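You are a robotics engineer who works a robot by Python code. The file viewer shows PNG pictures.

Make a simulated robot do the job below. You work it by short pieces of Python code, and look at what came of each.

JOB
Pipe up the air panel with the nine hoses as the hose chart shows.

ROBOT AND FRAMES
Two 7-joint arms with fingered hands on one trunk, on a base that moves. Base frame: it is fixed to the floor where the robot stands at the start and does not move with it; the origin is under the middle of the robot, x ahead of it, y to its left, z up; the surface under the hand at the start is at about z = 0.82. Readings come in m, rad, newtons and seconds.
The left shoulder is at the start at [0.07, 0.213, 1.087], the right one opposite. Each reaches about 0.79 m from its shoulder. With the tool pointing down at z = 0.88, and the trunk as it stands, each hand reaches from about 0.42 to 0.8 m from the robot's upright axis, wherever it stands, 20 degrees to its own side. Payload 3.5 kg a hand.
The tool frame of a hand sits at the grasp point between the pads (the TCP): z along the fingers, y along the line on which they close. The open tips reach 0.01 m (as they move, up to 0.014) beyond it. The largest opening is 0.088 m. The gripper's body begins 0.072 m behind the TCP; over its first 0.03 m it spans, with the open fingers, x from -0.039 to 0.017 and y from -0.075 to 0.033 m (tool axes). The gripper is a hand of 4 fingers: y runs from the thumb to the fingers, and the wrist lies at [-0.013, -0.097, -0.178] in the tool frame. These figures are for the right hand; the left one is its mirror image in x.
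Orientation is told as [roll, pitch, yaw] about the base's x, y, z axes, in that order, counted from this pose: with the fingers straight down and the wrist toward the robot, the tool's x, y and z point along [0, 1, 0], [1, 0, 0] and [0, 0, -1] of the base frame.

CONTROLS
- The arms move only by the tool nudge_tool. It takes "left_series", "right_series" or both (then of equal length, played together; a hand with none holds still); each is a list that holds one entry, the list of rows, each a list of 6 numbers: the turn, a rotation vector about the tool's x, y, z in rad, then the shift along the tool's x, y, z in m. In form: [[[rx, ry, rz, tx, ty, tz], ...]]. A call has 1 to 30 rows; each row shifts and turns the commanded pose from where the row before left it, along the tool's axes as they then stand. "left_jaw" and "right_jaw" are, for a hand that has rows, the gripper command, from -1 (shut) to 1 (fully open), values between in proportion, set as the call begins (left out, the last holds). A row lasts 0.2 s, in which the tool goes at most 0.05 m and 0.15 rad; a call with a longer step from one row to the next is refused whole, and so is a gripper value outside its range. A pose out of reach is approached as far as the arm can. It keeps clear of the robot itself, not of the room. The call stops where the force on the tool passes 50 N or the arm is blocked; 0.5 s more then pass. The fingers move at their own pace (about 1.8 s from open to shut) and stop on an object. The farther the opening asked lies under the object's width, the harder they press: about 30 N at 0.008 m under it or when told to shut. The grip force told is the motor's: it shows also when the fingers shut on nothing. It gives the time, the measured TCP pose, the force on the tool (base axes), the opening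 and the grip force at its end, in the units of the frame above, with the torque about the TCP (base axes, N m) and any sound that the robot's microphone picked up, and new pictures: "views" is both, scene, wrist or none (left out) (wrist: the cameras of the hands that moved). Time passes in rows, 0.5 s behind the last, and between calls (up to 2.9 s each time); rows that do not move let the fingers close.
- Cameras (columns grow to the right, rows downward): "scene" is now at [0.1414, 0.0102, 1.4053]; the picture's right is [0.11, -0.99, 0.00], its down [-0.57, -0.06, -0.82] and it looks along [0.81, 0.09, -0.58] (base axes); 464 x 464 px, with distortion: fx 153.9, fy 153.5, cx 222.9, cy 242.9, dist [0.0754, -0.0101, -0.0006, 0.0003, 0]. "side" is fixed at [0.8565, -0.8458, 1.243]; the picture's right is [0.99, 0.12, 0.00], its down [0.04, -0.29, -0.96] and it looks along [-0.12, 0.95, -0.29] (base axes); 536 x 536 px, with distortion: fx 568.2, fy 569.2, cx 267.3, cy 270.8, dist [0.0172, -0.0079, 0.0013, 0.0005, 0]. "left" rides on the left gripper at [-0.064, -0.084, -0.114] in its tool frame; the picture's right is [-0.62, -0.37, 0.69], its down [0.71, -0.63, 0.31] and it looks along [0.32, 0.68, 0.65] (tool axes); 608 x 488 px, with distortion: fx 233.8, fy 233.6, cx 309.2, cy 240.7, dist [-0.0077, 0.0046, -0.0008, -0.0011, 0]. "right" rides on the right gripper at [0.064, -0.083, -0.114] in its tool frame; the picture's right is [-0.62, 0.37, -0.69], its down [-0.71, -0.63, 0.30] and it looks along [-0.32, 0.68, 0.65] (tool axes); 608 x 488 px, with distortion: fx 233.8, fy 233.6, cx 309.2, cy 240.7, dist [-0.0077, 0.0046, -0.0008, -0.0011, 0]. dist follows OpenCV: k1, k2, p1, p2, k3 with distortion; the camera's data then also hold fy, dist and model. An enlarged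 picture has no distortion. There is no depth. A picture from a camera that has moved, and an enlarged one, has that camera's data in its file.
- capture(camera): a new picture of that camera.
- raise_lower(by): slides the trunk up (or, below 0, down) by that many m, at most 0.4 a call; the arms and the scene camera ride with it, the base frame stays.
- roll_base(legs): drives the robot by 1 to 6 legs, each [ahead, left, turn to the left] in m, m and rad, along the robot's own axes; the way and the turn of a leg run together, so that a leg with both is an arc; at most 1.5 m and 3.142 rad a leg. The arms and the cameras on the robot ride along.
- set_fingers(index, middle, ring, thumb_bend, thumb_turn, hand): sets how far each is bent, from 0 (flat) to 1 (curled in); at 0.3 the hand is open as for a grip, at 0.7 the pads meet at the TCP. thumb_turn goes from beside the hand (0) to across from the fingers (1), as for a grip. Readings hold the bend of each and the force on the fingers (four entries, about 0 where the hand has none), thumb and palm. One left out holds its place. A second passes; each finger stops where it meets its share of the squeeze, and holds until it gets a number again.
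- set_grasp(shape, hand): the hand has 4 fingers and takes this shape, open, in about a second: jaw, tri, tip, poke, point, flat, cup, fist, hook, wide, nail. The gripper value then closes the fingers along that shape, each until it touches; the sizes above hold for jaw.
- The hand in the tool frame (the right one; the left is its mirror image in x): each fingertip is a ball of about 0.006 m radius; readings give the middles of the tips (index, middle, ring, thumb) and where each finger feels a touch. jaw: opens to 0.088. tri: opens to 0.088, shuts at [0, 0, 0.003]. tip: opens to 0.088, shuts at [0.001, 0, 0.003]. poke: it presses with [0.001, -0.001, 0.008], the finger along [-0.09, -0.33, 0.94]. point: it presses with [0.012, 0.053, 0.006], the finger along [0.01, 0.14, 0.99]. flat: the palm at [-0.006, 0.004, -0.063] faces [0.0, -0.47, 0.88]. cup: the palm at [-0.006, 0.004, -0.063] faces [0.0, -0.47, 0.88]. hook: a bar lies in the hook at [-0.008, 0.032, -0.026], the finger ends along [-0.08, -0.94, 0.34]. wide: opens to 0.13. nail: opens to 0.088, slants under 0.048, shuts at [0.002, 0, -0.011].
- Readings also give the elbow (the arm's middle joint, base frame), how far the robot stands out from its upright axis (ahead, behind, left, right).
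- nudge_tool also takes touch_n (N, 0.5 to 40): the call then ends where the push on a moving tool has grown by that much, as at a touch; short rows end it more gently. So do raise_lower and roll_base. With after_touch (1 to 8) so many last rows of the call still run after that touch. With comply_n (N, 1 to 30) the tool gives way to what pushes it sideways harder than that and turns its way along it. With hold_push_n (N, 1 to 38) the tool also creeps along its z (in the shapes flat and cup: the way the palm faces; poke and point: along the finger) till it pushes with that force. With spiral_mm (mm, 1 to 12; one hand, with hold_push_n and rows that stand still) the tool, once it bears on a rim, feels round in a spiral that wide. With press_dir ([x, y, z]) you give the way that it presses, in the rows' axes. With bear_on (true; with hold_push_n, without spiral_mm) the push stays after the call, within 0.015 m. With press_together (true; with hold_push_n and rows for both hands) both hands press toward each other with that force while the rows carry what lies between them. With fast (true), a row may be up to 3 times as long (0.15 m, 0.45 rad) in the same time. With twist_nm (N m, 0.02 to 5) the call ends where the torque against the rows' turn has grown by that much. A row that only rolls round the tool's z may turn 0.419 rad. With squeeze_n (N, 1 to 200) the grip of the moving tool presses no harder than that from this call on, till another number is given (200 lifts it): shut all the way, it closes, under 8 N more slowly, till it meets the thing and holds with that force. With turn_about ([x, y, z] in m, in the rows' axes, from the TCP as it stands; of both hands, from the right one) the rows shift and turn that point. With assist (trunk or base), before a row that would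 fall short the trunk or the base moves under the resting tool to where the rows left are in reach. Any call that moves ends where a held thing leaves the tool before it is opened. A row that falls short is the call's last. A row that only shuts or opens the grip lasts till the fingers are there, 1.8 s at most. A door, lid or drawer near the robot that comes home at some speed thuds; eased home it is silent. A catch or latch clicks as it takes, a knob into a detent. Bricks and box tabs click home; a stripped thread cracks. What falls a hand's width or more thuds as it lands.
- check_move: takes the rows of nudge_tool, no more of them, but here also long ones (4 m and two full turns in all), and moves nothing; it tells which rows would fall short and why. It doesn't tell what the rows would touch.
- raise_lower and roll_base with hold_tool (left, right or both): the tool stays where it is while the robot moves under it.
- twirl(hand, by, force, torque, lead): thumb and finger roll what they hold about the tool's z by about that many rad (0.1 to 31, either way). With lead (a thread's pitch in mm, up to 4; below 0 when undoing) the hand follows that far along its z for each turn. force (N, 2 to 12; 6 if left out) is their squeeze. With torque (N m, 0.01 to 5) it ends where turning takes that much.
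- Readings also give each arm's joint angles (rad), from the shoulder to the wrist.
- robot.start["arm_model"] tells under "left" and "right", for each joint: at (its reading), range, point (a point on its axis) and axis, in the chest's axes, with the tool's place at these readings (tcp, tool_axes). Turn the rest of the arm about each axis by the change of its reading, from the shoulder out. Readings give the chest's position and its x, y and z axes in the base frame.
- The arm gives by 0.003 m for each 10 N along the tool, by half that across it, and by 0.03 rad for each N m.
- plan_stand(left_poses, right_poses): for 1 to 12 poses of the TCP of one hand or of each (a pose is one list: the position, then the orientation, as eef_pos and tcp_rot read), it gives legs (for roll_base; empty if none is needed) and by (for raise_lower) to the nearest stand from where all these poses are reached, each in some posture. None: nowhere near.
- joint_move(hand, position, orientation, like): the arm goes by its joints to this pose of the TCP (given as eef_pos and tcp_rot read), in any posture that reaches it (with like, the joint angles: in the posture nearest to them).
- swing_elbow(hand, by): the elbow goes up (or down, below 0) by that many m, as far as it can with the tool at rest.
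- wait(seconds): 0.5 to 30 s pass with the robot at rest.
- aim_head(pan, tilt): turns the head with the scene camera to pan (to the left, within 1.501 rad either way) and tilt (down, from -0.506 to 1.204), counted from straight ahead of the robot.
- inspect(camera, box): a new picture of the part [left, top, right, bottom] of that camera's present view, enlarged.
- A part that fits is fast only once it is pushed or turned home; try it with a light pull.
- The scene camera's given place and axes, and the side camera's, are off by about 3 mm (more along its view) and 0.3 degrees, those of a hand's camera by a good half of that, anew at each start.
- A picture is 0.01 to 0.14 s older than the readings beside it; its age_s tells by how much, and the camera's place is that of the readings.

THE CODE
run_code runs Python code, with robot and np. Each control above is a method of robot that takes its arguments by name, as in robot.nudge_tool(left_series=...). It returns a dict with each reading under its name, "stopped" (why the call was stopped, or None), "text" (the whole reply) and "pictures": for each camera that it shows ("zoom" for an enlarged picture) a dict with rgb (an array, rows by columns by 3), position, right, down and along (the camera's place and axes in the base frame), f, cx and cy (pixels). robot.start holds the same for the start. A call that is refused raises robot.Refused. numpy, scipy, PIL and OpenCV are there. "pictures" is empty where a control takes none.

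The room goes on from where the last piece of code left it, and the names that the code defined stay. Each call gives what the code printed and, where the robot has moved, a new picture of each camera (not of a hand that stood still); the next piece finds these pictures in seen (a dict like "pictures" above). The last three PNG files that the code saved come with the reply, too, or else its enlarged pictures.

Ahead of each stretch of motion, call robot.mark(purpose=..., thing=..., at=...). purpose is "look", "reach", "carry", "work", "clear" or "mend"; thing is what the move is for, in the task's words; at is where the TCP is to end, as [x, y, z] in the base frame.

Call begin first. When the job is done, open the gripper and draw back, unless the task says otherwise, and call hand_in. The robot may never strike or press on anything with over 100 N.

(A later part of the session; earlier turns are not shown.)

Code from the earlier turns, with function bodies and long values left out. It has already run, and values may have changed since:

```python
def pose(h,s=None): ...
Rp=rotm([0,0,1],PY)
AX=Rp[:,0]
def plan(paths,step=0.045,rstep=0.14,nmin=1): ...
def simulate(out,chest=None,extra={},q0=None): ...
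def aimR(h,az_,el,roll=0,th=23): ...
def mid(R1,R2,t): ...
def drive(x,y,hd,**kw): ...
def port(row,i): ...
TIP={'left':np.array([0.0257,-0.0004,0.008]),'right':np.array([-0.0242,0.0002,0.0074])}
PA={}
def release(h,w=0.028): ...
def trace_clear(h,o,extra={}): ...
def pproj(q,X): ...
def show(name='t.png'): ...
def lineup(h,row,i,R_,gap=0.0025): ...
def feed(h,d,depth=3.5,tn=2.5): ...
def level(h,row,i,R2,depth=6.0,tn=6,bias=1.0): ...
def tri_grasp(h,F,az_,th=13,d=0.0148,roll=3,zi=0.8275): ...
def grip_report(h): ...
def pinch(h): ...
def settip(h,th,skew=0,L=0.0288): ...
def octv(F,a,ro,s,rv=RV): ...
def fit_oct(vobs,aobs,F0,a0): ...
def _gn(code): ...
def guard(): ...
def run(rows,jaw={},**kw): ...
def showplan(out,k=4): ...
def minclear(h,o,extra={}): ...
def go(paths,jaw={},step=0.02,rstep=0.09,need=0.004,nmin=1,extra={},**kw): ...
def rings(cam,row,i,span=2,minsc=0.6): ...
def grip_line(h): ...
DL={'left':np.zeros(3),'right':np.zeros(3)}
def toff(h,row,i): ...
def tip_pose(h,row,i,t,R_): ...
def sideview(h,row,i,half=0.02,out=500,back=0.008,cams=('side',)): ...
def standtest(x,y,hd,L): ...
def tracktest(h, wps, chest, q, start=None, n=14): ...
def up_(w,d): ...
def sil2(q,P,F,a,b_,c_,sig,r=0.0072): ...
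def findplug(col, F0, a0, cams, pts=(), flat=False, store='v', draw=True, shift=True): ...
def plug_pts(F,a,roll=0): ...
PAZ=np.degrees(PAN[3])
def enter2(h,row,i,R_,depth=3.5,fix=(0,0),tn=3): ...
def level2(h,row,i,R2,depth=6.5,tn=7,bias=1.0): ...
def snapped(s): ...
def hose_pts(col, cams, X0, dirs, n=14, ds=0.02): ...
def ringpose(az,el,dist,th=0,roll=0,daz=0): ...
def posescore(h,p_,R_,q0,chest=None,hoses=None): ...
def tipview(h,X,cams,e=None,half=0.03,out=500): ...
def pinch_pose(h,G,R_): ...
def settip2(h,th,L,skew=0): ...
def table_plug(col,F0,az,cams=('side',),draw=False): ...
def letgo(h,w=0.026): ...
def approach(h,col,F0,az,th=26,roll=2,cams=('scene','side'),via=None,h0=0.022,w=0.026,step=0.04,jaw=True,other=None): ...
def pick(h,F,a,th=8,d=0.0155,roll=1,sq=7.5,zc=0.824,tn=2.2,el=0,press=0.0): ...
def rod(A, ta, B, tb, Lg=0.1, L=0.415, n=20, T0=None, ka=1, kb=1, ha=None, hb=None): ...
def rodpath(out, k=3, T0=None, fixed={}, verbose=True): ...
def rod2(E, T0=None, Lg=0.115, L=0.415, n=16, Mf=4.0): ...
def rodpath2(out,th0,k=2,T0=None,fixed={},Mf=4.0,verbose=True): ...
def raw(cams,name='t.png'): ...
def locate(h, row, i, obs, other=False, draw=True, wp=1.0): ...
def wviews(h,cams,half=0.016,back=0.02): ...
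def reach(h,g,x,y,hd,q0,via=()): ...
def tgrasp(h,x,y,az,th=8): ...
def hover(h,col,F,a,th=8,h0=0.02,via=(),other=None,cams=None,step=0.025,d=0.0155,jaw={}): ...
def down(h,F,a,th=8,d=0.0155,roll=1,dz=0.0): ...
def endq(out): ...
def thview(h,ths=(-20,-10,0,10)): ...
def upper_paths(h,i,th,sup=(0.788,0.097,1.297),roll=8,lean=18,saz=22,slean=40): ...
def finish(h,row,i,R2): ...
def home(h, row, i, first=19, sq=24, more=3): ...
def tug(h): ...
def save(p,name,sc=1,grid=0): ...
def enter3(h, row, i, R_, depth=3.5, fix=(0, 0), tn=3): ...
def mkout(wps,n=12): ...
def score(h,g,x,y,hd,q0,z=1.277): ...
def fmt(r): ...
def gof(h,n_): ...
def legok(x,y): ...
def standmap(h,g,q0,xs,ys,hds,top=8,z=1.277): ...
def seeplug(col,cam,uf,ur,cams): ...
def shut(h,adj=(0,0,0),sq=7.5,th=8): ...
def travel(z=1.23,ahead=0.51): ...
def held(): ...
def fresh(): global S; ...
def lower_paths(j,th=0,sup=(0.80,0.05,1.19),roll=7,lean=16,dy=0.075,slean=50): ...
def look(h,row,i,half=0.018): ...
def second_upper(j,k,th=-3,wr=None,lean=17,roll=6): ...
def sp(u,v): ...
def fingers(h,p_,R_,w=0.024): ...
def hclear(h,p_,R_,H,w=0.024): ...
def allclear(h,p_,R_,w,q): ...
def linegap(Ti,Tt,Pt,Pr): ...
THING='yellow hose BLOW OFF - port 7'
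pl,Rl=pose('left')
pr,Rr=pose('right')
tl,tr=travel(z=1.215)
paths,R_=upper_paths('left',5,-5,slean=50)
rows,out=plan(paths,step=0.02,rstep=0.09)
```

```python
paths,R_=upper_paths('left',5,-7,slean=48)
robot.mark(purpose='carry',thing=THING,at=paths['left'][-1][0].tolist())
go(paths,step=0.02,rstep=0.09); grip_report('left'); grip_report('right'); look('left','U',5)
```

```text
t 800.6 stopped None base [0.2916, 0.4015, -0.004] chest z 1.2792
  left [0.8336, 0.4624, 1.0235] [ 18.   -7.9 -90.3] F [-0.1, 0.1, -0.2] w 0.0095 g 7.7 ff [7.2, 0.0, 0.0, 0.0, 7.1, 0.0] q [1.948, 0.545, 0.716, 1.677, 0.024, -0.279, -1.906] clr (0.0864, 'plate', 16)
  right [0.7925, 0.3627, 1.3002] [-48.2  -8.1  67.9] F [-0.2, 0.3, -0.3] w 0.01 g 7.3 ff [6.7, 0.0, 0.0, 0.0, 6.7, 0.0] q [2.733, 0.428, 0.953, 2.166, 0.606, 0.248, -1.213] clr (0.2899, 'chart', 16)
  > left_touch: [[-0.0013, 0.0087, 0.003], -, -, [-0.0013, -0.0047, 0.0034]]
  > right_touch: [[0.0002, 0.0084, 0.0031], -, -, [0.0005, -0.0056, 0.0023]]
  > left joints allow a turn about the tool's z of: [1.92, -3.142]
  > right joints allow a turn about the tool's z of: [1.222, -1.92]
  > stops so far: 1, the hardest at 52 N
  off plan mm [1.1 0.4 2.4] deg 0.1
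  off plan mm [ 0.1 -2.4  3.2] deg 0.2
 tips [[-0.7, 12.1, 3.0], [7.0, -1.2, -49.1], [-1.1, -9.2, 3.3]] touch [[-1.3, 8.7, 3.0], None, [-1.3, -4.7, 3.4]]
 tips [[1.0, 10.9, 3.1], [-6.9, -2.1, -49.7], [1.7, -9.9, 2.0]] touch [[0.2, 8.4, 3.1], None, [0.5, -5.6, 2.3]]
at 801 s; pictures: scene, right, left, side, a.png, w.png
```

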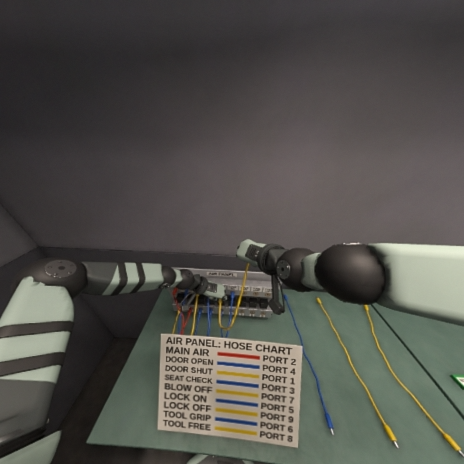

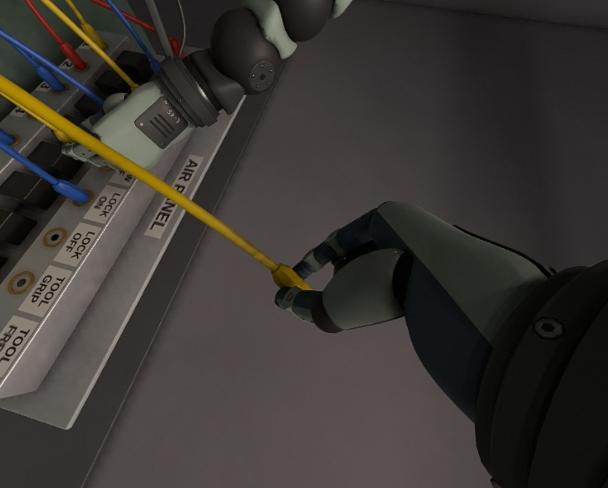

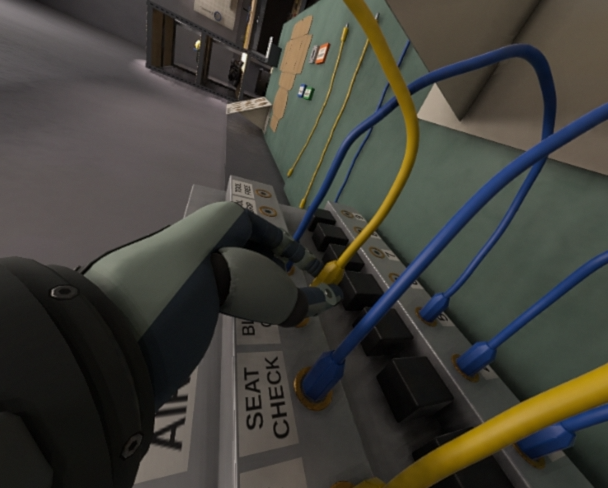

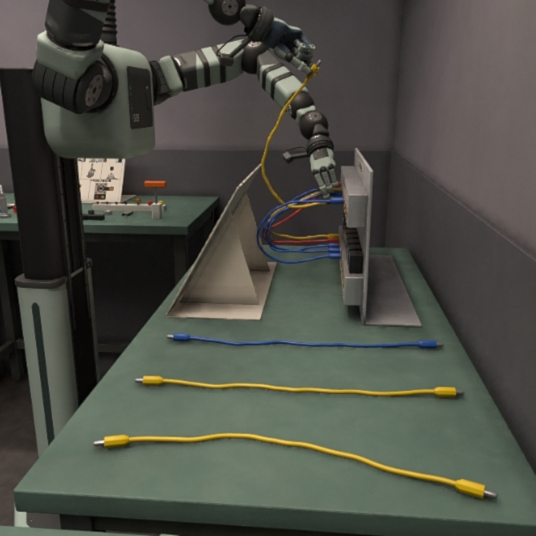

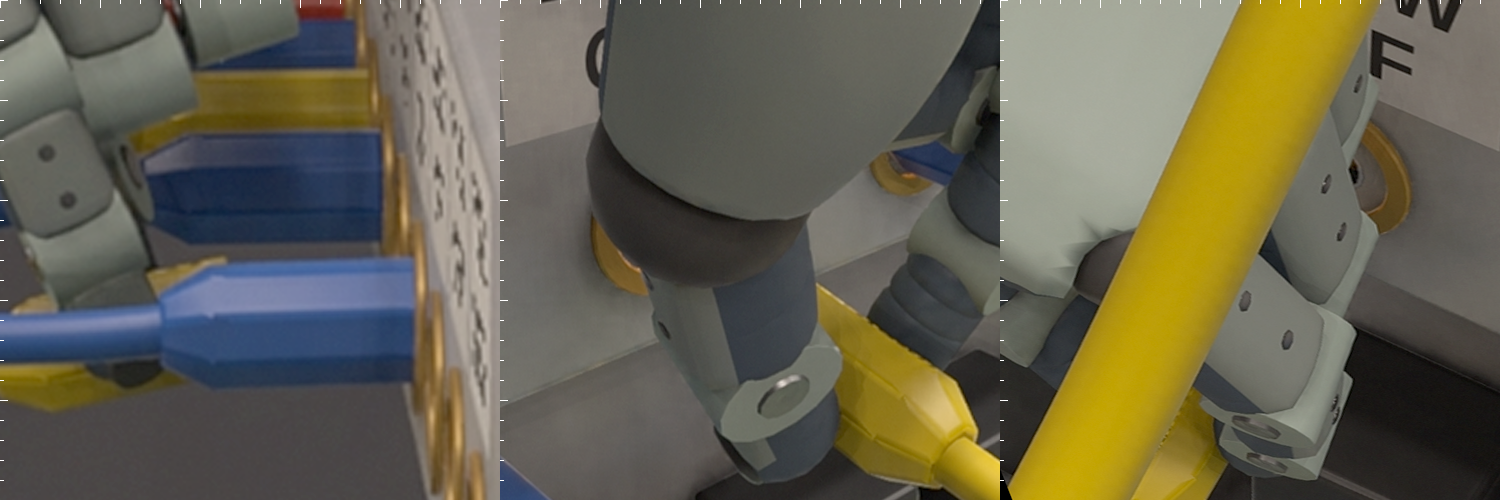

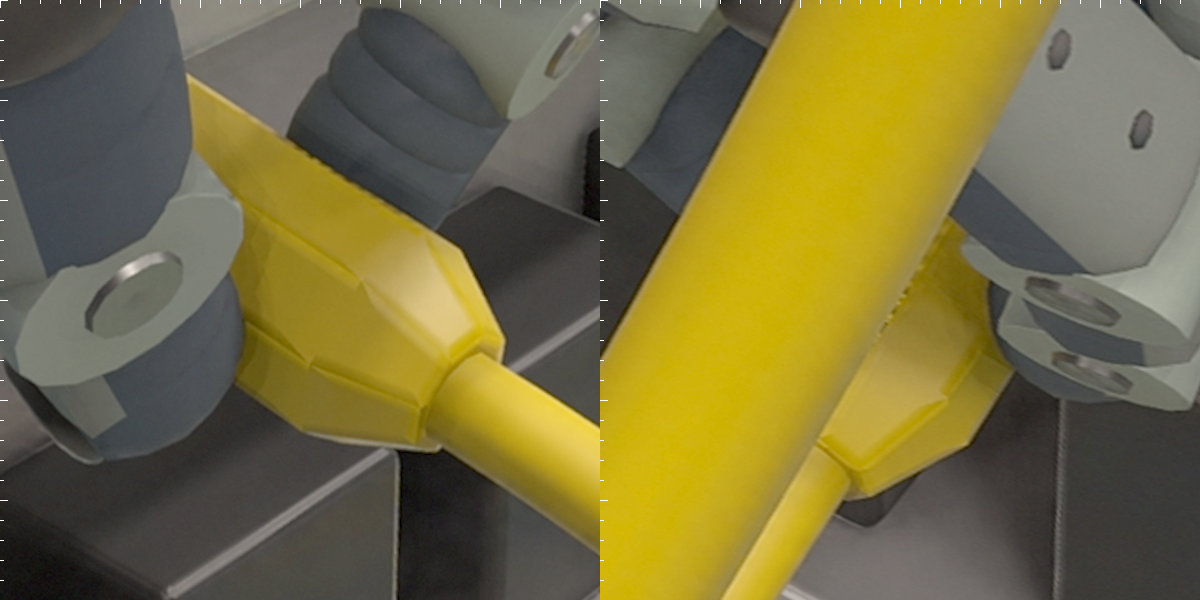

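```python
d=locate('left','U',5,[('side',(232,319),0),('side',((148,272),(222,258)),'dir'),('side',((50,409),(195,386)),'dir'),('w_left',(462,395),-0.0298),('w_left',((190,75),(458,250)),'dir'),('w_left',((245,205),(358,283)),'dir'),('w_right',(236,465),-0.0298),('w_right',((368,447),(410,372)),'dir')],other=True)
p_,R_=pose('left'); print('th',np.degrees(np.arcsin(PA['left'][2])),PA['left'],TIP['left'])
```

```text
rings left U4(-0.8,-0.6|0.66) L4(-0.8,-0.2|0.63) L5(-0.8,-0.4|0.62) L7(-1.6,-1.8|0.75)
 rings right U6(-0.8,-0.4|0.64) U7(-0.8,-1.0|0.80) L3(-1.0,0.0|0.63)
left F_tool [12.2  2.1  5.4] tip_tool [26.1  1.9  7.2] theta 7.3  skew -0.9
  chi 4.4 hand offset [0.5 0.2 0.4] grip centre behind front 13.5 tip sd [0.3 0.8 0.4]
tip to port (in, left, up) mm [-6.3 -1.1 -5.9] plug yaw 0.3 pitch 10.5
th 7.306950167616318 [ 0.9918 -0.0149  0.1272] [0.0261 0.0019 0.0072]
at 801 s; pictures: t.png
```

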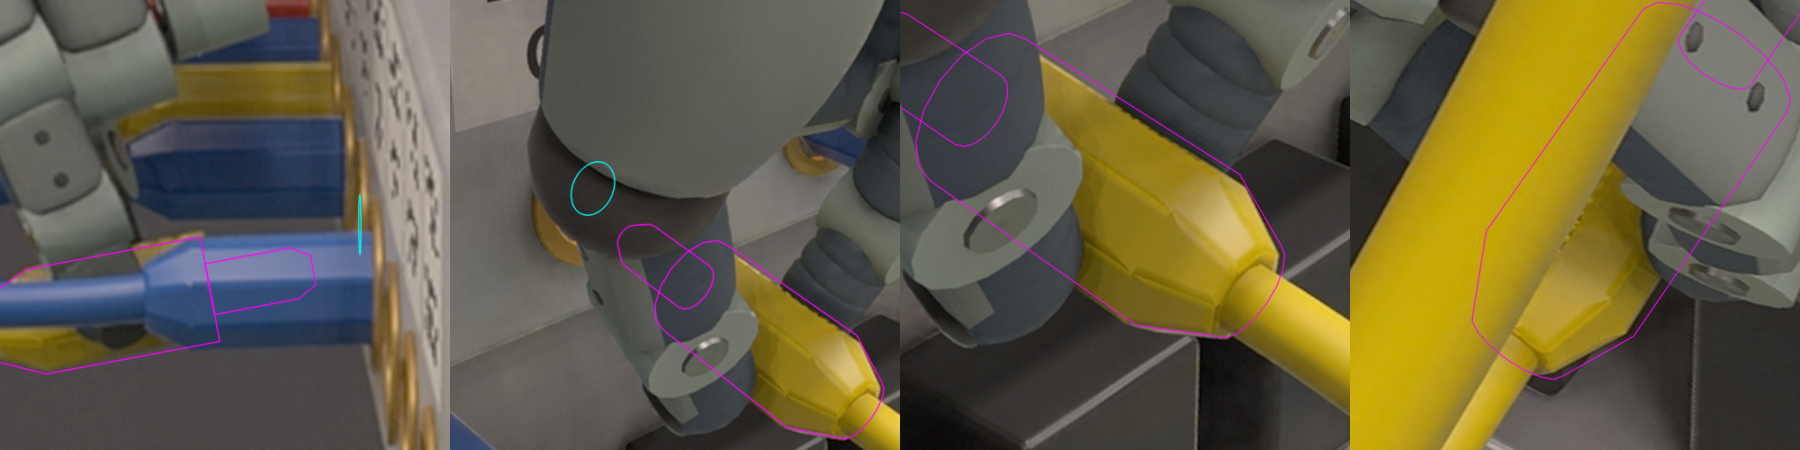

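```python
s=enter3('left','U',5,aimR('left',PAZ-2,0,7,21)); sideview('left','U',5,cams=('side','left','right'),back=0.012,half=0.025)
```

```text
tip to port (in, left, up) mm [-6.3 -1.1 -5.9] plug yaw 0.3 pitch 10.5
t 802.1 stopped None base [0.2916, 0.4015, -0.006] chest z 1.2792
  left [0.842, 0.463, 1.0286] [ 21.2  -7.  -90.2] F [-1.9, -0.8, -0.8] w 0.0095 g 7.8 ff [7.8, 0.0, 0.0, 0.0, 7.1, 0.0] q [1.96, 0.538, 0.709, 1.677, 0.017, -0.241, -1.929] clr (0.0881, 'plate', 16)
  > left_touch: [[-0.0013, 0.0091, 0.0033], -, -, [-0.0013, -0.0049, 0.0029]]
  > right_touch: [[0.0008, 0.0078, 0.0028], -, -, [0.0009, -0.0063, 0.0033]]
  > left joints allow a turn about the tool's z of: [1.92, -1.745]
  > stops so far: 1, the hardest at 52 N
tip to port (in, left, up) mm [ 3.1 -0.2  0.4] plug yaw 0.6 pitch 13.7
 tips [[-0.7, 12.1, 3.0], [7.0, -1.2, -49.1], [-1.1, -9.2, 3.3]] touch [[-1.3, 9.1, 3.3], None, [-1.3, -4.9, 2.9]]
at 802 s; pictures: scene, left, side, t.png
```

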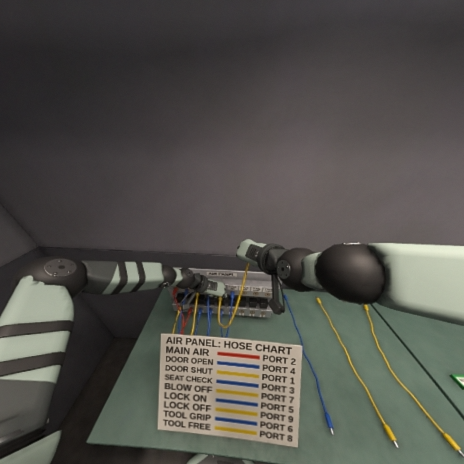

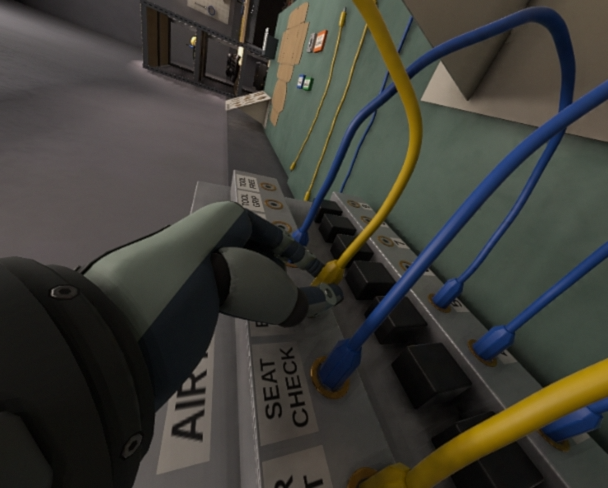

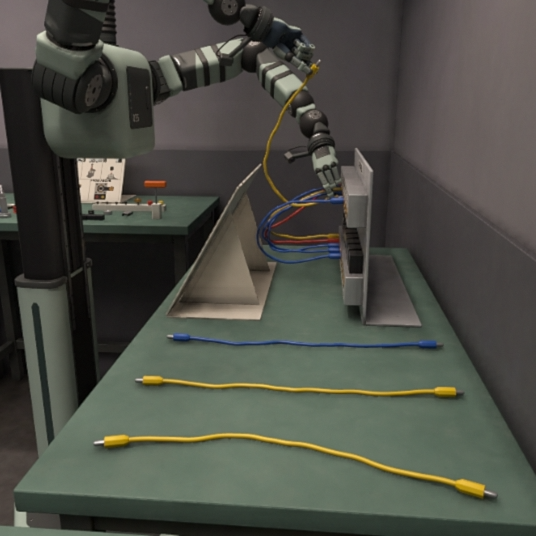

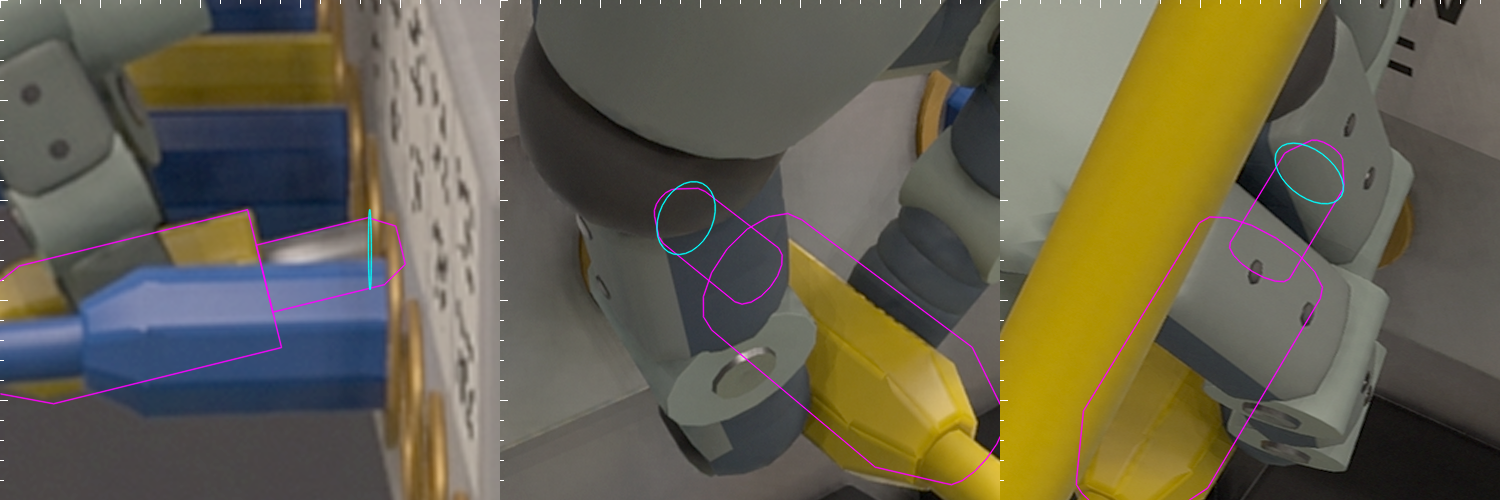

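```python
ok=finish('left','U',5,aimR('left',PAZ-3,0,6,32))
```

```text
t 803.8 stopped None base [0.2916, 0.4015, -0.006] chest z 1.2786
  left [0.8437, 0.464, 1.034] [ 31.3  -5.6 -91.7] F [-3.4, -0.9, -0.7] w 0.0078 g 7.3 ff [7.5, 0.0, 0.1, 0.1, 6.5, 0.0] q [1.986, 0.567, 0.675, 1.792, -0.04, -0.045, -2.066] clr (0.1038, 'chart', 16)
  > left_touch: [[-0.0002, 0.0083, 0.0029], -, -, [-0.0006, -0.0055, 0.0029]]
  > right_touch: [[0.0012, 0.008, 0.0034], -, -, [0.0008, -0.0058, 0.003]]
  > left joints allow a turn about the tool's z of: [1.745, -2.618]
  > stops so far: 1, the hardest at 52 N
tip to port (in, left, up) mm [ 6.2  0.6 -0.6] plug yaw -0.0 pitch 0.0
t 807.0 stopped None base [0.2915, 0.4015, -0.004] chest z 1.2774
  left [0.8557, 0.4644, 1.0355] [ 31.2  -6.2 -91.7] F [-15.3, -1.8, 0.4] w 0.0074 g 24.2 ff [26.0, 0.0, 0.1, 0.1, 24.1, 0.1] q [1.957, 0.555, 0.698, 1.717, -0.04, -0.099, -2.065] clr (0.0974, 'plate', 16)
  > left_touch: [[-0.0014, 0.0095, 0.0029], -, -, [-0.002, -0.0051, 0.0021]]
  > right_touch: [[0.001, 0.0075, 0.0028], -, -, [0.0002, -0.0063, 0.003]]
  > left joints allow a turn about the tool's z of: [1.745, -2.793]
  > heard: snap
  > stops so far: 1, the hardest at 52 N
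 tips [[-1.4, 11.4, 2.7], [7.0, -1.2, -49.1], [-3.3, -8.3, 2.4]] touch [[-1.4, 9.5, 2.9], None, [-2.0, -5.1, 2.1]]
SNAP
at 807 s; pictures: scene, left, side, t.png
```

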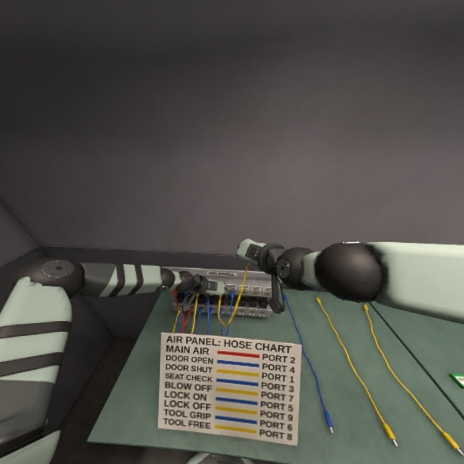

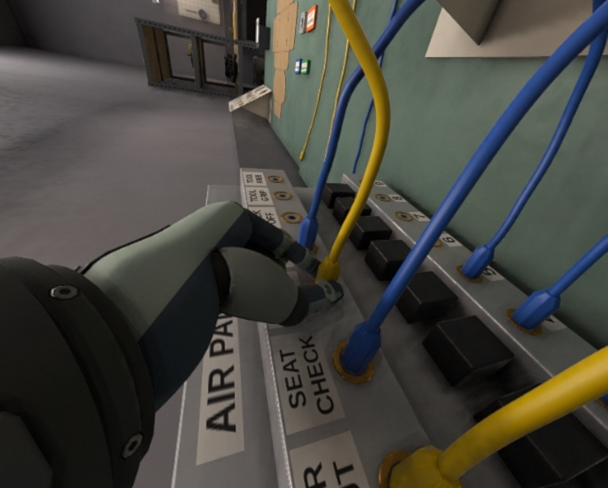

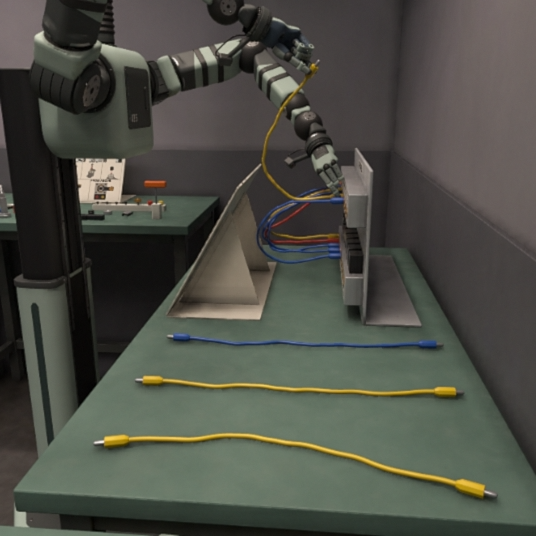

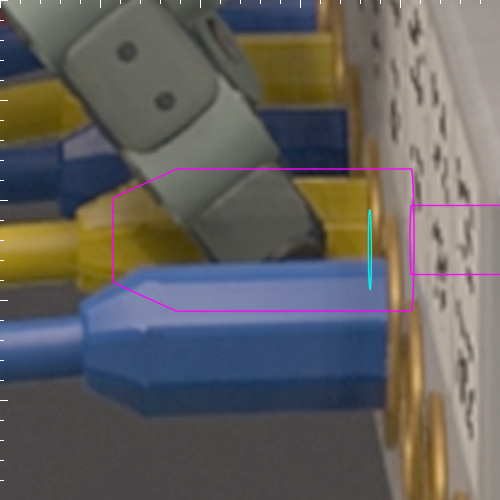

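```python
tug('left')
robot.mark(purpose='clear',thing=THING,at=[0.80,0.58,1.20]); release('left',0.028)
def plugbox(row,i,L=0.10): return (port(row,i)-AX*L/2,Rp,np.array([L/2,0.006,0.006]))
def second_lower(j,th=0,wl=None,roll=8,lean=16):
    P=port('L',j); y=P[1]; dx=P[0]-0.8673; pl_,Rl_=pose('left')
    settip2('right',th,0.029); R_=aimR('right',PAZ+2,0,roll,lean); g=tip_pose('right','L',j,(-8,0,0),R_)
    return {'right':[(np.array([0.805+dx,y-0.06,1.18]),aimR('right',-20,0,8,28)),(np.array([0.82+dx,y-0.07,1.045]),aimR('right',-10,0,8,20)),(np.array([0.823+dx,y-0.065,0.96]),aimR('right',-3,0,8,18)),(np.array([0.823+dx,y-0.037,0.895]),R_),g],
            'left':[(pl_+[-0.013,0,0.028],Rl_),(pl_+[-0.03,0.03,0.11],mid(Rl_,wl[1],0.35)),wl]},R_
wl=(np.array([0.79,0.60,1.20]),aimR('left',45,15,5,8))
paths,R_=second_lower(7,0,wl)
ex={'u6':plugbox('U',6),'u5':plugbox('U',5)}
rows,out=plan(paths,step=0.02,rstep=0.09); simulate(out); trace_clear('left',out['left']); trace_clear('right',out['right'],ex)
res,T0,th=rodpath2(out,(0,-15),k=4,fixed={'left':('U',5)})
```

```text
t 808.6 stopped None base [0.2918, 0.4015, -0.006] chest z 1.2769
  left [0.8521, 0.4644, 1.0341] [ 31.9  -6.2 -90.8] F [6.7, -1.8, -1.4] w 0.008 g 15.3 ff [14.6, 0.0, 0.0, 0.0, 13.5, 0.1] q [1.976, 0.572, 0.689, 1.784, -0.042, -0.033, -2.07] clr (0.1027, 'plate', 16)
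  > left_touch: [[-0.0019, 0.0082, 0.0031], -, -, [0.0006, -0.0054, 0.0032]]
  > right_touch: [[0.0007, 0.0083, 0.003], -, -, [0.0009, -0.0061, 0.003]]
  > left joints allow a turn about the tool's z of: [1.745, -2.793]
  > stops so far: 1, the hardest at 52 N
pull N 6.6
t 811.9 stopped None base [0.2916, 0.4015, -0.006] chest z 1.2782
  left [0.8531, 0.4644, 1.0375] [ 31.9  -6.2 -91.3] F [-0.3, 0.2, 0.2] w 0.0275 g 0.0 ff [0.1, 0.0, 0.0, 0.1, 0.1, 0.1] q [1.981, 0.569, 0.689, 1.77, -0.04, -0.058, -2.066] clr (0.1037, 'plate', 16)
  > left_mean force: [0.18, -0.12, -0.07]
  > right_mean force: [-0.1, 0.18, -0.35]
  > right_touch: [[0.0011, 0.0083, 0.0035], -, -, [0.0008, -0.0058, 0.0034]]
  > left joints allow a turn about the tool's z of: [1.745, -2.793]
  > stops so far: 1, the hardest at 52 N
 sim right n 29 err 0.0001 clear (0.0188, 'up', 17) limit margin 0.24 q [ 1.55  0.36  0.72  1.3  -0.12 -0.35 -2.02]
 sim left n 29 err 0.0002 clear (0.0059, 'up', 25) limit margin 0.26 q [ 2.71  0.84  0.65  2.18  0.65  0.05 -1.23]
 arm-arm 0.091
left 6up25 9up25 16up25 26up25 36up25 46up25 54up29 60pl25 65pl25 71pl25 77pl25 84pl25 88pl29 92pl29 96pl29 99pl29 103pl29 107pl29 110pl29 114pl29 117pl29 120pl29 123pl29 126pl29 128pl29 130pl29 131pl29 132pl29 133pl29 133pl29
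right 212ch19 209ch19 203ch19 194ch19 184ch19 174pl28 162pl28 148pl29 135pl29 121pl29 109pl29 98pl29 87pl25 76ch19 62ch19 49ch19 38ch19 28ch19 22ch19 22ch19 26up25 25up25 28up25 30up23 31up17 28up17 26up17 24up17 21up17 19up17
0 r (-37.5, 61.9) th -15 ky -6 kp -3| mid [0.692 0.4   1.108] xmin 0.692 zmin 1.028 clear 0.027 chart
4 r (-32.6, 54.3) th -15 ky -7 kp -2| mid [0.688 0.377 1.073] xmin 0.688 zmin 1.019 clear 0.024 chart
8 r (-28.1, 44.3) th -15 ky -7 kp 1| mid [0.688 0.366 1.024] xmin 0.688 zmin 0.999 clear 0.030 up
12 r (-22.5, 39.4) th -15 ky -7 kp 3| mid [0.694 0.373 0.974] xmin 0.694 zmin 0.969 clear 0.030 up
16 r (-20.3, 49.0) th -29 ky -4 kp 3| mid [0.711 0.393 0.924] xmin 0.711 zmin 0.924 clear 0.030 up
20 r (-14.2, 47.3) th -29 ky 0 kp 2| mid [0.711 0.416 0.904] xmin 0.711 zmin 0.889 clear 0.030 up
24 r (-7.5, 45.6) th -29 ky 5 kp -0| mid [0.708 0.432 0.895] xmin 0.708 zmin 0.852 clear 0.030 up
28 r (-4.2, 44.7) th -29 ky 5 kp -2| mid [0.702 0.45  0.896] xmin 0.702 zmin 0.831 clear 0.011 table
29 r (-4.2, 44.7) th -29 ky 5 kp -2| mid [0.701 0.452 0.897] xmin 0.701 zmin 0.831 clear 0.011 table
at 812 s; pictures: scene, left, side
```

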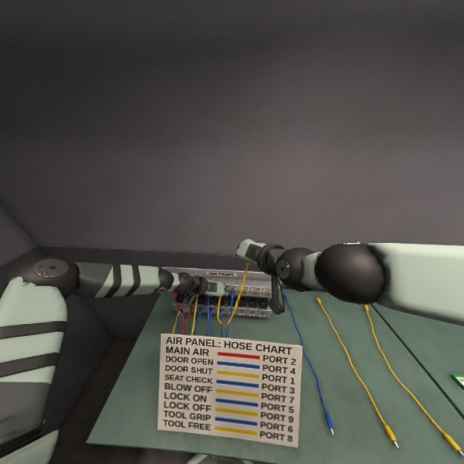

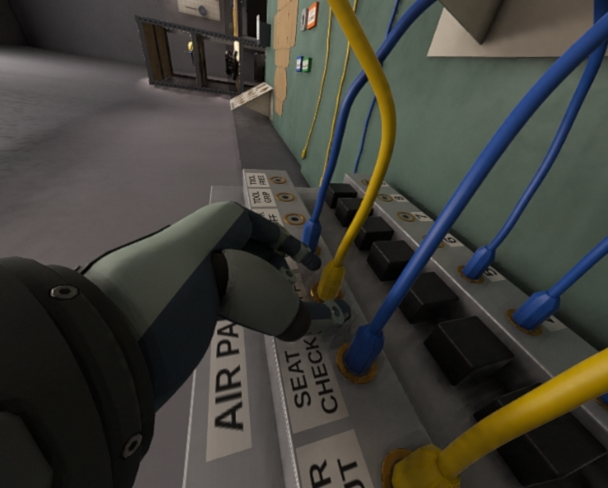

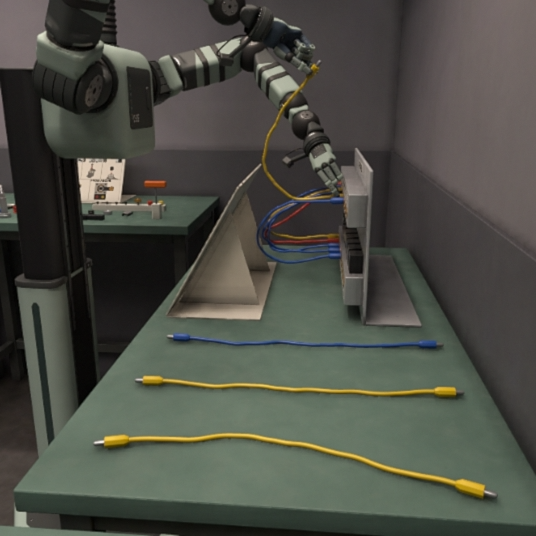

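```python
wl=(np.array([0.795,0.58,1.20]),aimR('left',52,20,5,8))
paths,R_=second_lower(7,-5,wl)
rows,out=plan(paths,step=0.02,rstep=0.09); simulate(out)
robot.mark(purpose='carry',thing=THING,at=paths['right'][-1][0].tolist())
go(paths,step=0.02,rstep=0.09,need=0.003); grip_report('right'); look('right','L',7)
```

```text
sim right n 29 err 0.0001 clear (0.0176, 'low', 25) limit margin 0.24 q [ 1.54  0.35  0.72  1.29 -0.12 -0.35 -2.02]
 sim left n 29 err 0.0002 clear (0.0059, 'up', 25) limit margin 0.29 q [ 2.67  0.65  0.71  2.22  0.74  0.21 -0.98]
 arm-arm 0.090
t 818.7 stopped None base [0.2916, 0.4015, -0.004] chest z 1.2784
  right [0.8346, 0.3595, 0.8836] [-15.9  -8.   93.8] F [0.8, 0.0, -0.3] w 0.0101 g 7.3 ff [6.8, 0.0, 0.0, 0.0, 6.9, 0.1] q [1.553, 0.351, 0.698, 1.3, -0.14, -0.342, -2.005] clr (0.03, 'up', 16)
  left [0.7909, 0.5791, 1.1957] [ 27.9  -4.5 -39.5] F [0.4, -0.6, -0.3] w 0.0275 g 0.0 ff [0.0, 0.1, 0.0, 0.0, 0.0, 0.0] q [2.684, 0.644, 0.707, 2.246, 0.747, 0.216, -0.955] clr (0.2271, 'chart', 16)
  > right_touch: [[0.0008, 0.0072, 0.0027], -, -, [0.0008, -0.0058, 0.0028]]
  > left joints allow a turn about the tool's z of: [2.443, -1.92]
  > right joints allow a turn about the tool's z of: [4.014, -2.618]
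  > stops so far: 1, the hardest at 52 N
  off plan mm [-1.1 -0.8 -0.7] deg 0.1
  off plan mm [-4.1 -0.9 -4.3] deg 0.3
 tips [[1.0, 10.9, 3.1], [-6.9, -2.1, -49.7], [0.9, -11.2, 2.6]] touch [[0.8, 7.2, 2.7], None, [0.8, -5.8, 2.8]]
at 819 s; pictures: scene, right, left, side, a.png, w.png
```

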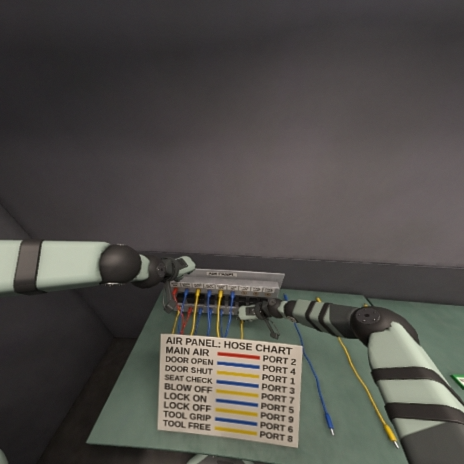

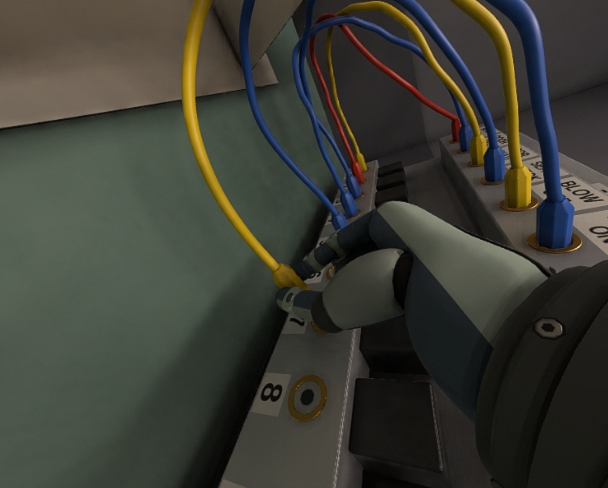

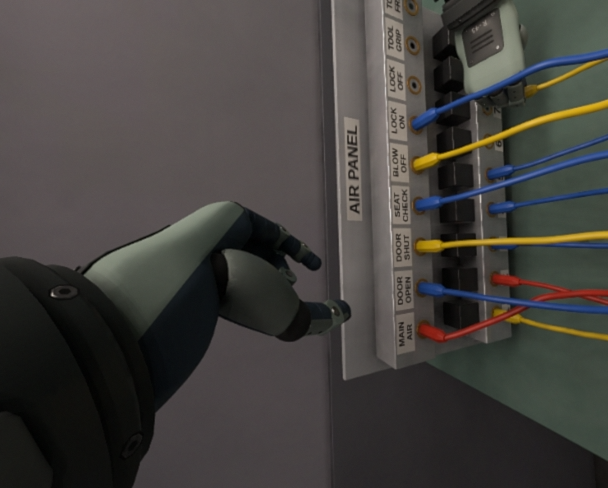

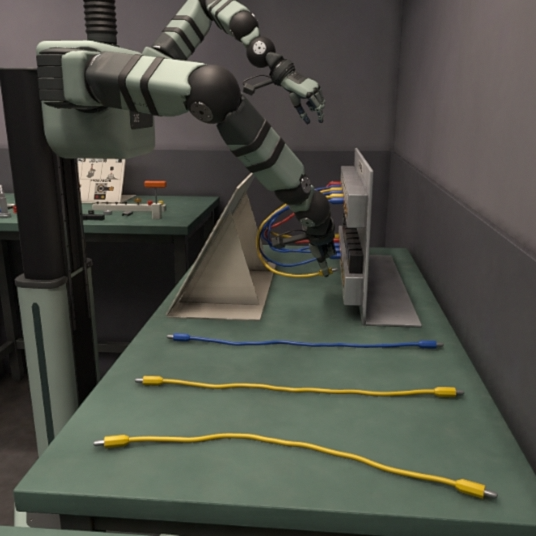

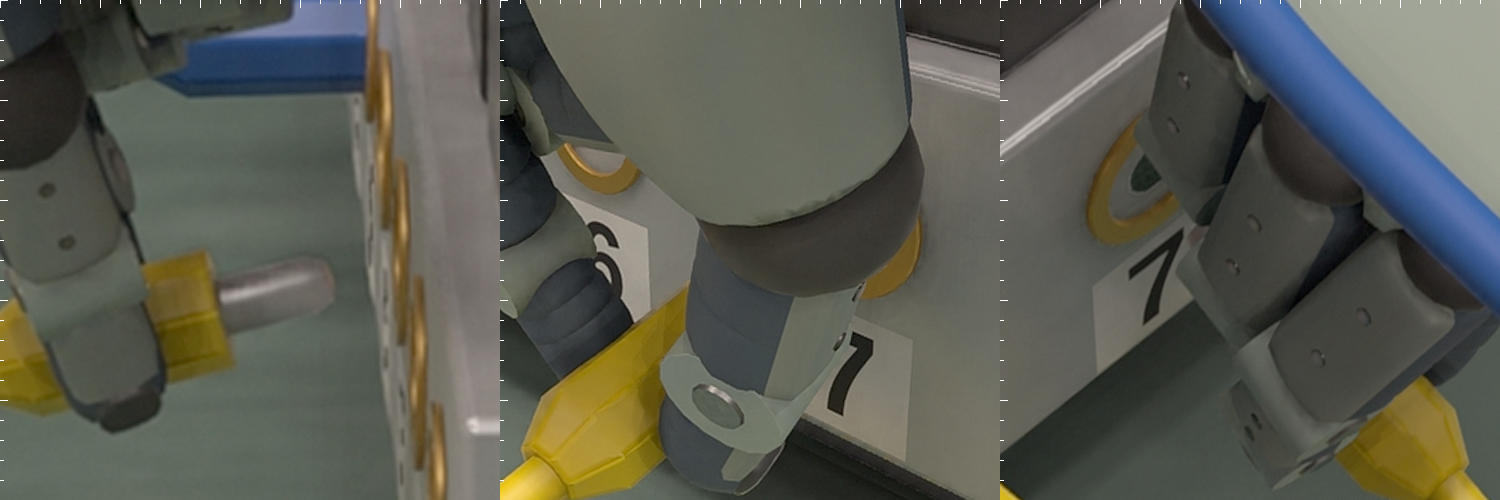

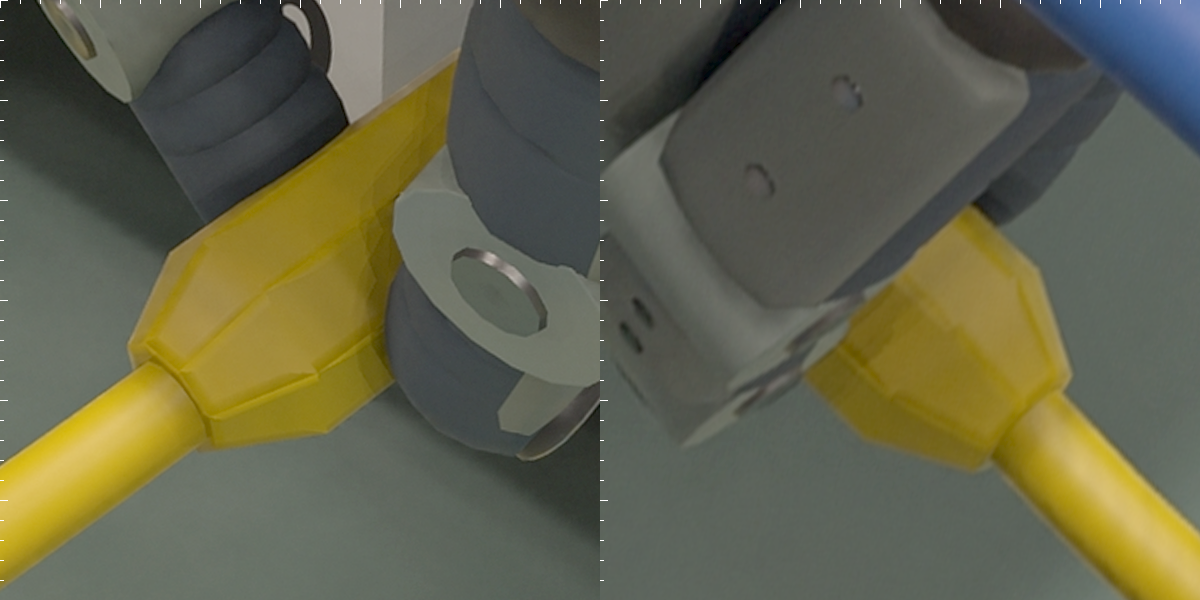

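```python
d=locate('right','L',7,[('side',(334,281),0.014),('side',(221,307),0),('side',((143,265),(208,250)),'dir'),('side',((45,414),(233,365)),'dir'),('w_right',(172,397),-0.0298),('w_right',((168,253),(458,50)),'dir'),('w_left',(425,420),-0.0298),('w_left',((375,203),(440,270)),'dir')],other=True)
```

```text
rings right L8(-0.6,-1.2|0.85)
 rings left U6(-1.0,0.2|0.64) U7(-1.4,-0.4|0.80) U8(-1.8,-0.6|0.78) L5(-1.0,0.0|0.63)
right F_tool [-13.4  -0.1   3.5] tip_tool [-27.4  -0.6   3.6] theta 0.2  skew -1.9
  chi 2.3 hand offset [0.6 0.9 0.5] grip centre behind front 14.3 tip sd [0.3 1.  0.4]
tip to port (in, left, up) mm [-8.  -0.9 -3.6] plug yaw -2.2 pitch 15.3
at 819 s; pictures: t.png
```

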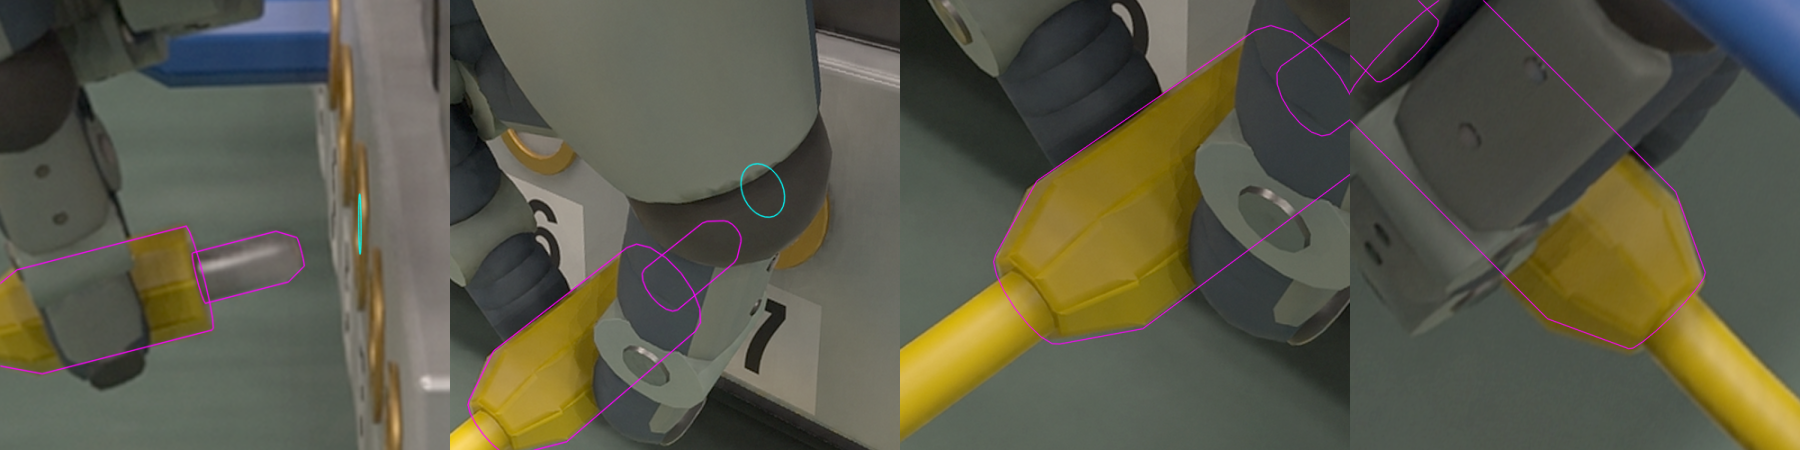

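```python
s=enter3('right','L',7,aimR('right',PAZ+2.5,0,8,19)); sideview('right','L',7,cams=('side','right'),back=0.012,half=0.025)
R2=aimR('right',PAZ+3,0,8,27); g=tip_pose('right','L',7,(14,0,0),R2); print(minclear('right',([pose('right')[0],g[0]+[0,0,0.008]],[pose('right')[1],R2]),ex))
```

```text
tip to port (in, left, up) mm [-8.  -0.9 -3.6] plug yaw -2.2 pitch 15.3
t 820.3 stopped None base [0.2916, 0.4015, -0.006] chest z 1.2784
  right [0.8453, 0.3613, 0.886] [-18.9  -8.1  94.3] F [-0.7, 0.0, -0.1] w 0.0101 g 7.0 ff [6.8, 0.0, 0.0, 0.1, 7.2, 0.0] q [1.548, 0.344, 0.696, 1.283, -0.166, -0.323, -2.032] clr (0.0274, 'up', 16)
  > right_touch: [[0.0003, 0.0074, 0.0036], -, -, [0.0015, -0.0074, 0.0031]]
  > right joints allow a turn about the tool's z of: [4.014, -2.618]
  > stops so far: 1, the hardest at 52 N
tip to port (in, left, up) mm [3.2 0.2 0.3] plug yaw -2.2 pitch 18.1
 tips [[1.0, 10.9, 3.1], [-6.9, -2.1, -49.7], [0.9, -11.2, 2.6]] touch [[0.3, 7.4, 3.6], None, [1.5, -7.4, 3.1]]
(0.007, 2.270164160888496e-05)
at 820 s; pictures: scene, right, side, t.png
```

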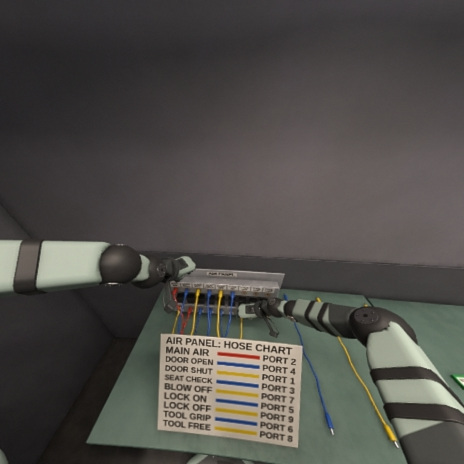

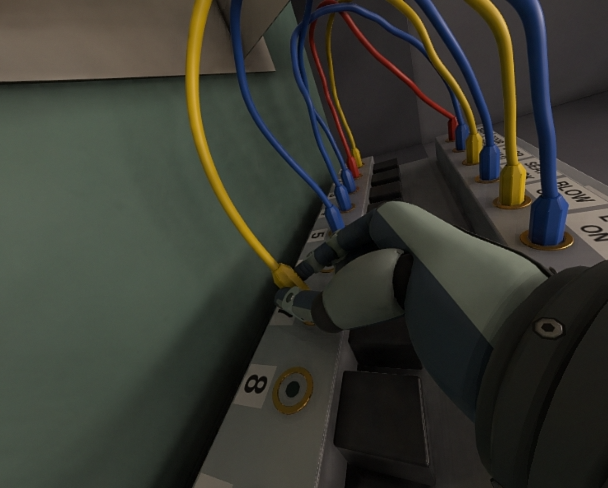

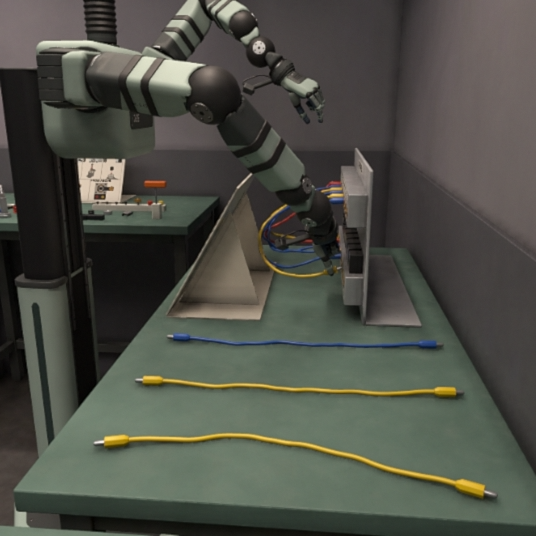

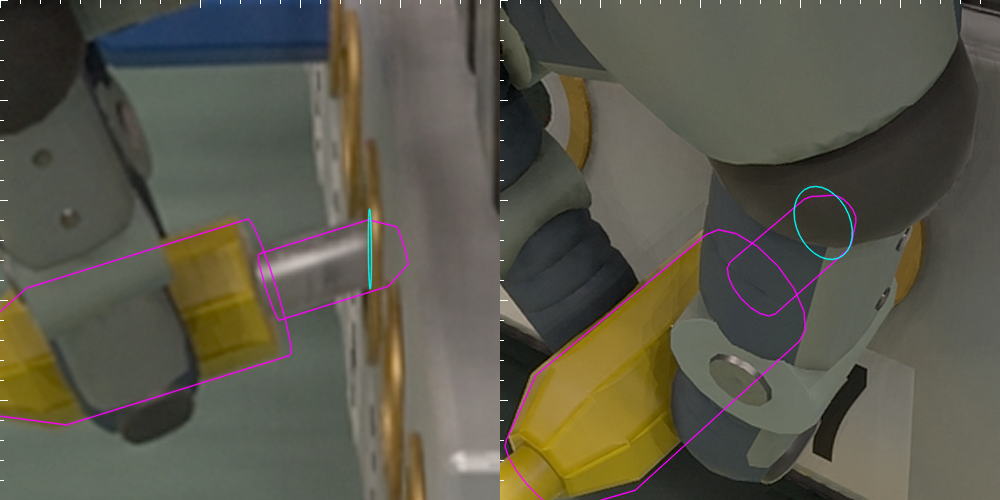

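```python
DL['right']=DL['right']-AX*0.0006
ok=finish('right','L',7,aimR('right',PAZ+3,0,7,28))
```

```text
t 821.8 stopped None base [0.2916, 0.4015, -0.006] chest z 1.2761
  right [0.8469, 0.36, 0.8943] [-28.   -6.8  94.9] F [-3.5, -0.5, -2.0] w 0.0102 g 7.9 ff [6.6, 0.0, 0.1, 0.0, 7.1, 0.0] q [1.569, 0.394, 0.695, 1.415, -0.199, -0.136, -2.175] clr (0.0317, 'chart', 13)
  > right_touch: [[0.0011, 0.0073, 0.0027], -, -, [0.0011, -0.0067, 0.0028]]
  > right joints allow a turn about the tool's z of: [4.363, -1.745]
  > stops so far: 1, the hardest at 52 N
tip to port (in, left, up) mm [ 6.2 -0.2 -0.2] plug yaw 0.0 pitch 0.0
t 824.7 stopped None base [0.2915, 0.4015, -0.006] chest z 1.2776
  right [0.8603, 0.3612, 0.894] [-27.6  -7.   95.3] F [-14.3, 0.7, 0.9] w 0.0082 g 24.1 ff [25.7, 0.0, 0.1, 0.1, 24.5, 0.1] q [1.552, 0.368, 0.702, 1.328, -0.201, -0.202, -2.15] clr (0.0377, 'up', 16)
  > right_touch: [[0.0007, 0.0082, 0.0034], -, -, [0.0024, -0.0058, 0.0021]]
  > right joints allow a turn about the tool's z of: [4.014, -1.92]
  > heard: snap
  > stops so far: 1, the hardest at 52 N
 tips [[0.9, 9.9, 2.7], [-6.8, -1.3, -49.0], [2.1, -9.3, 2.3]] touch [[0.7, 8.2, 3.4], None, [2.4, -5.8, 2.1]]
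SNAP
at 825 s; pictures: scene, right, side, t.png
```

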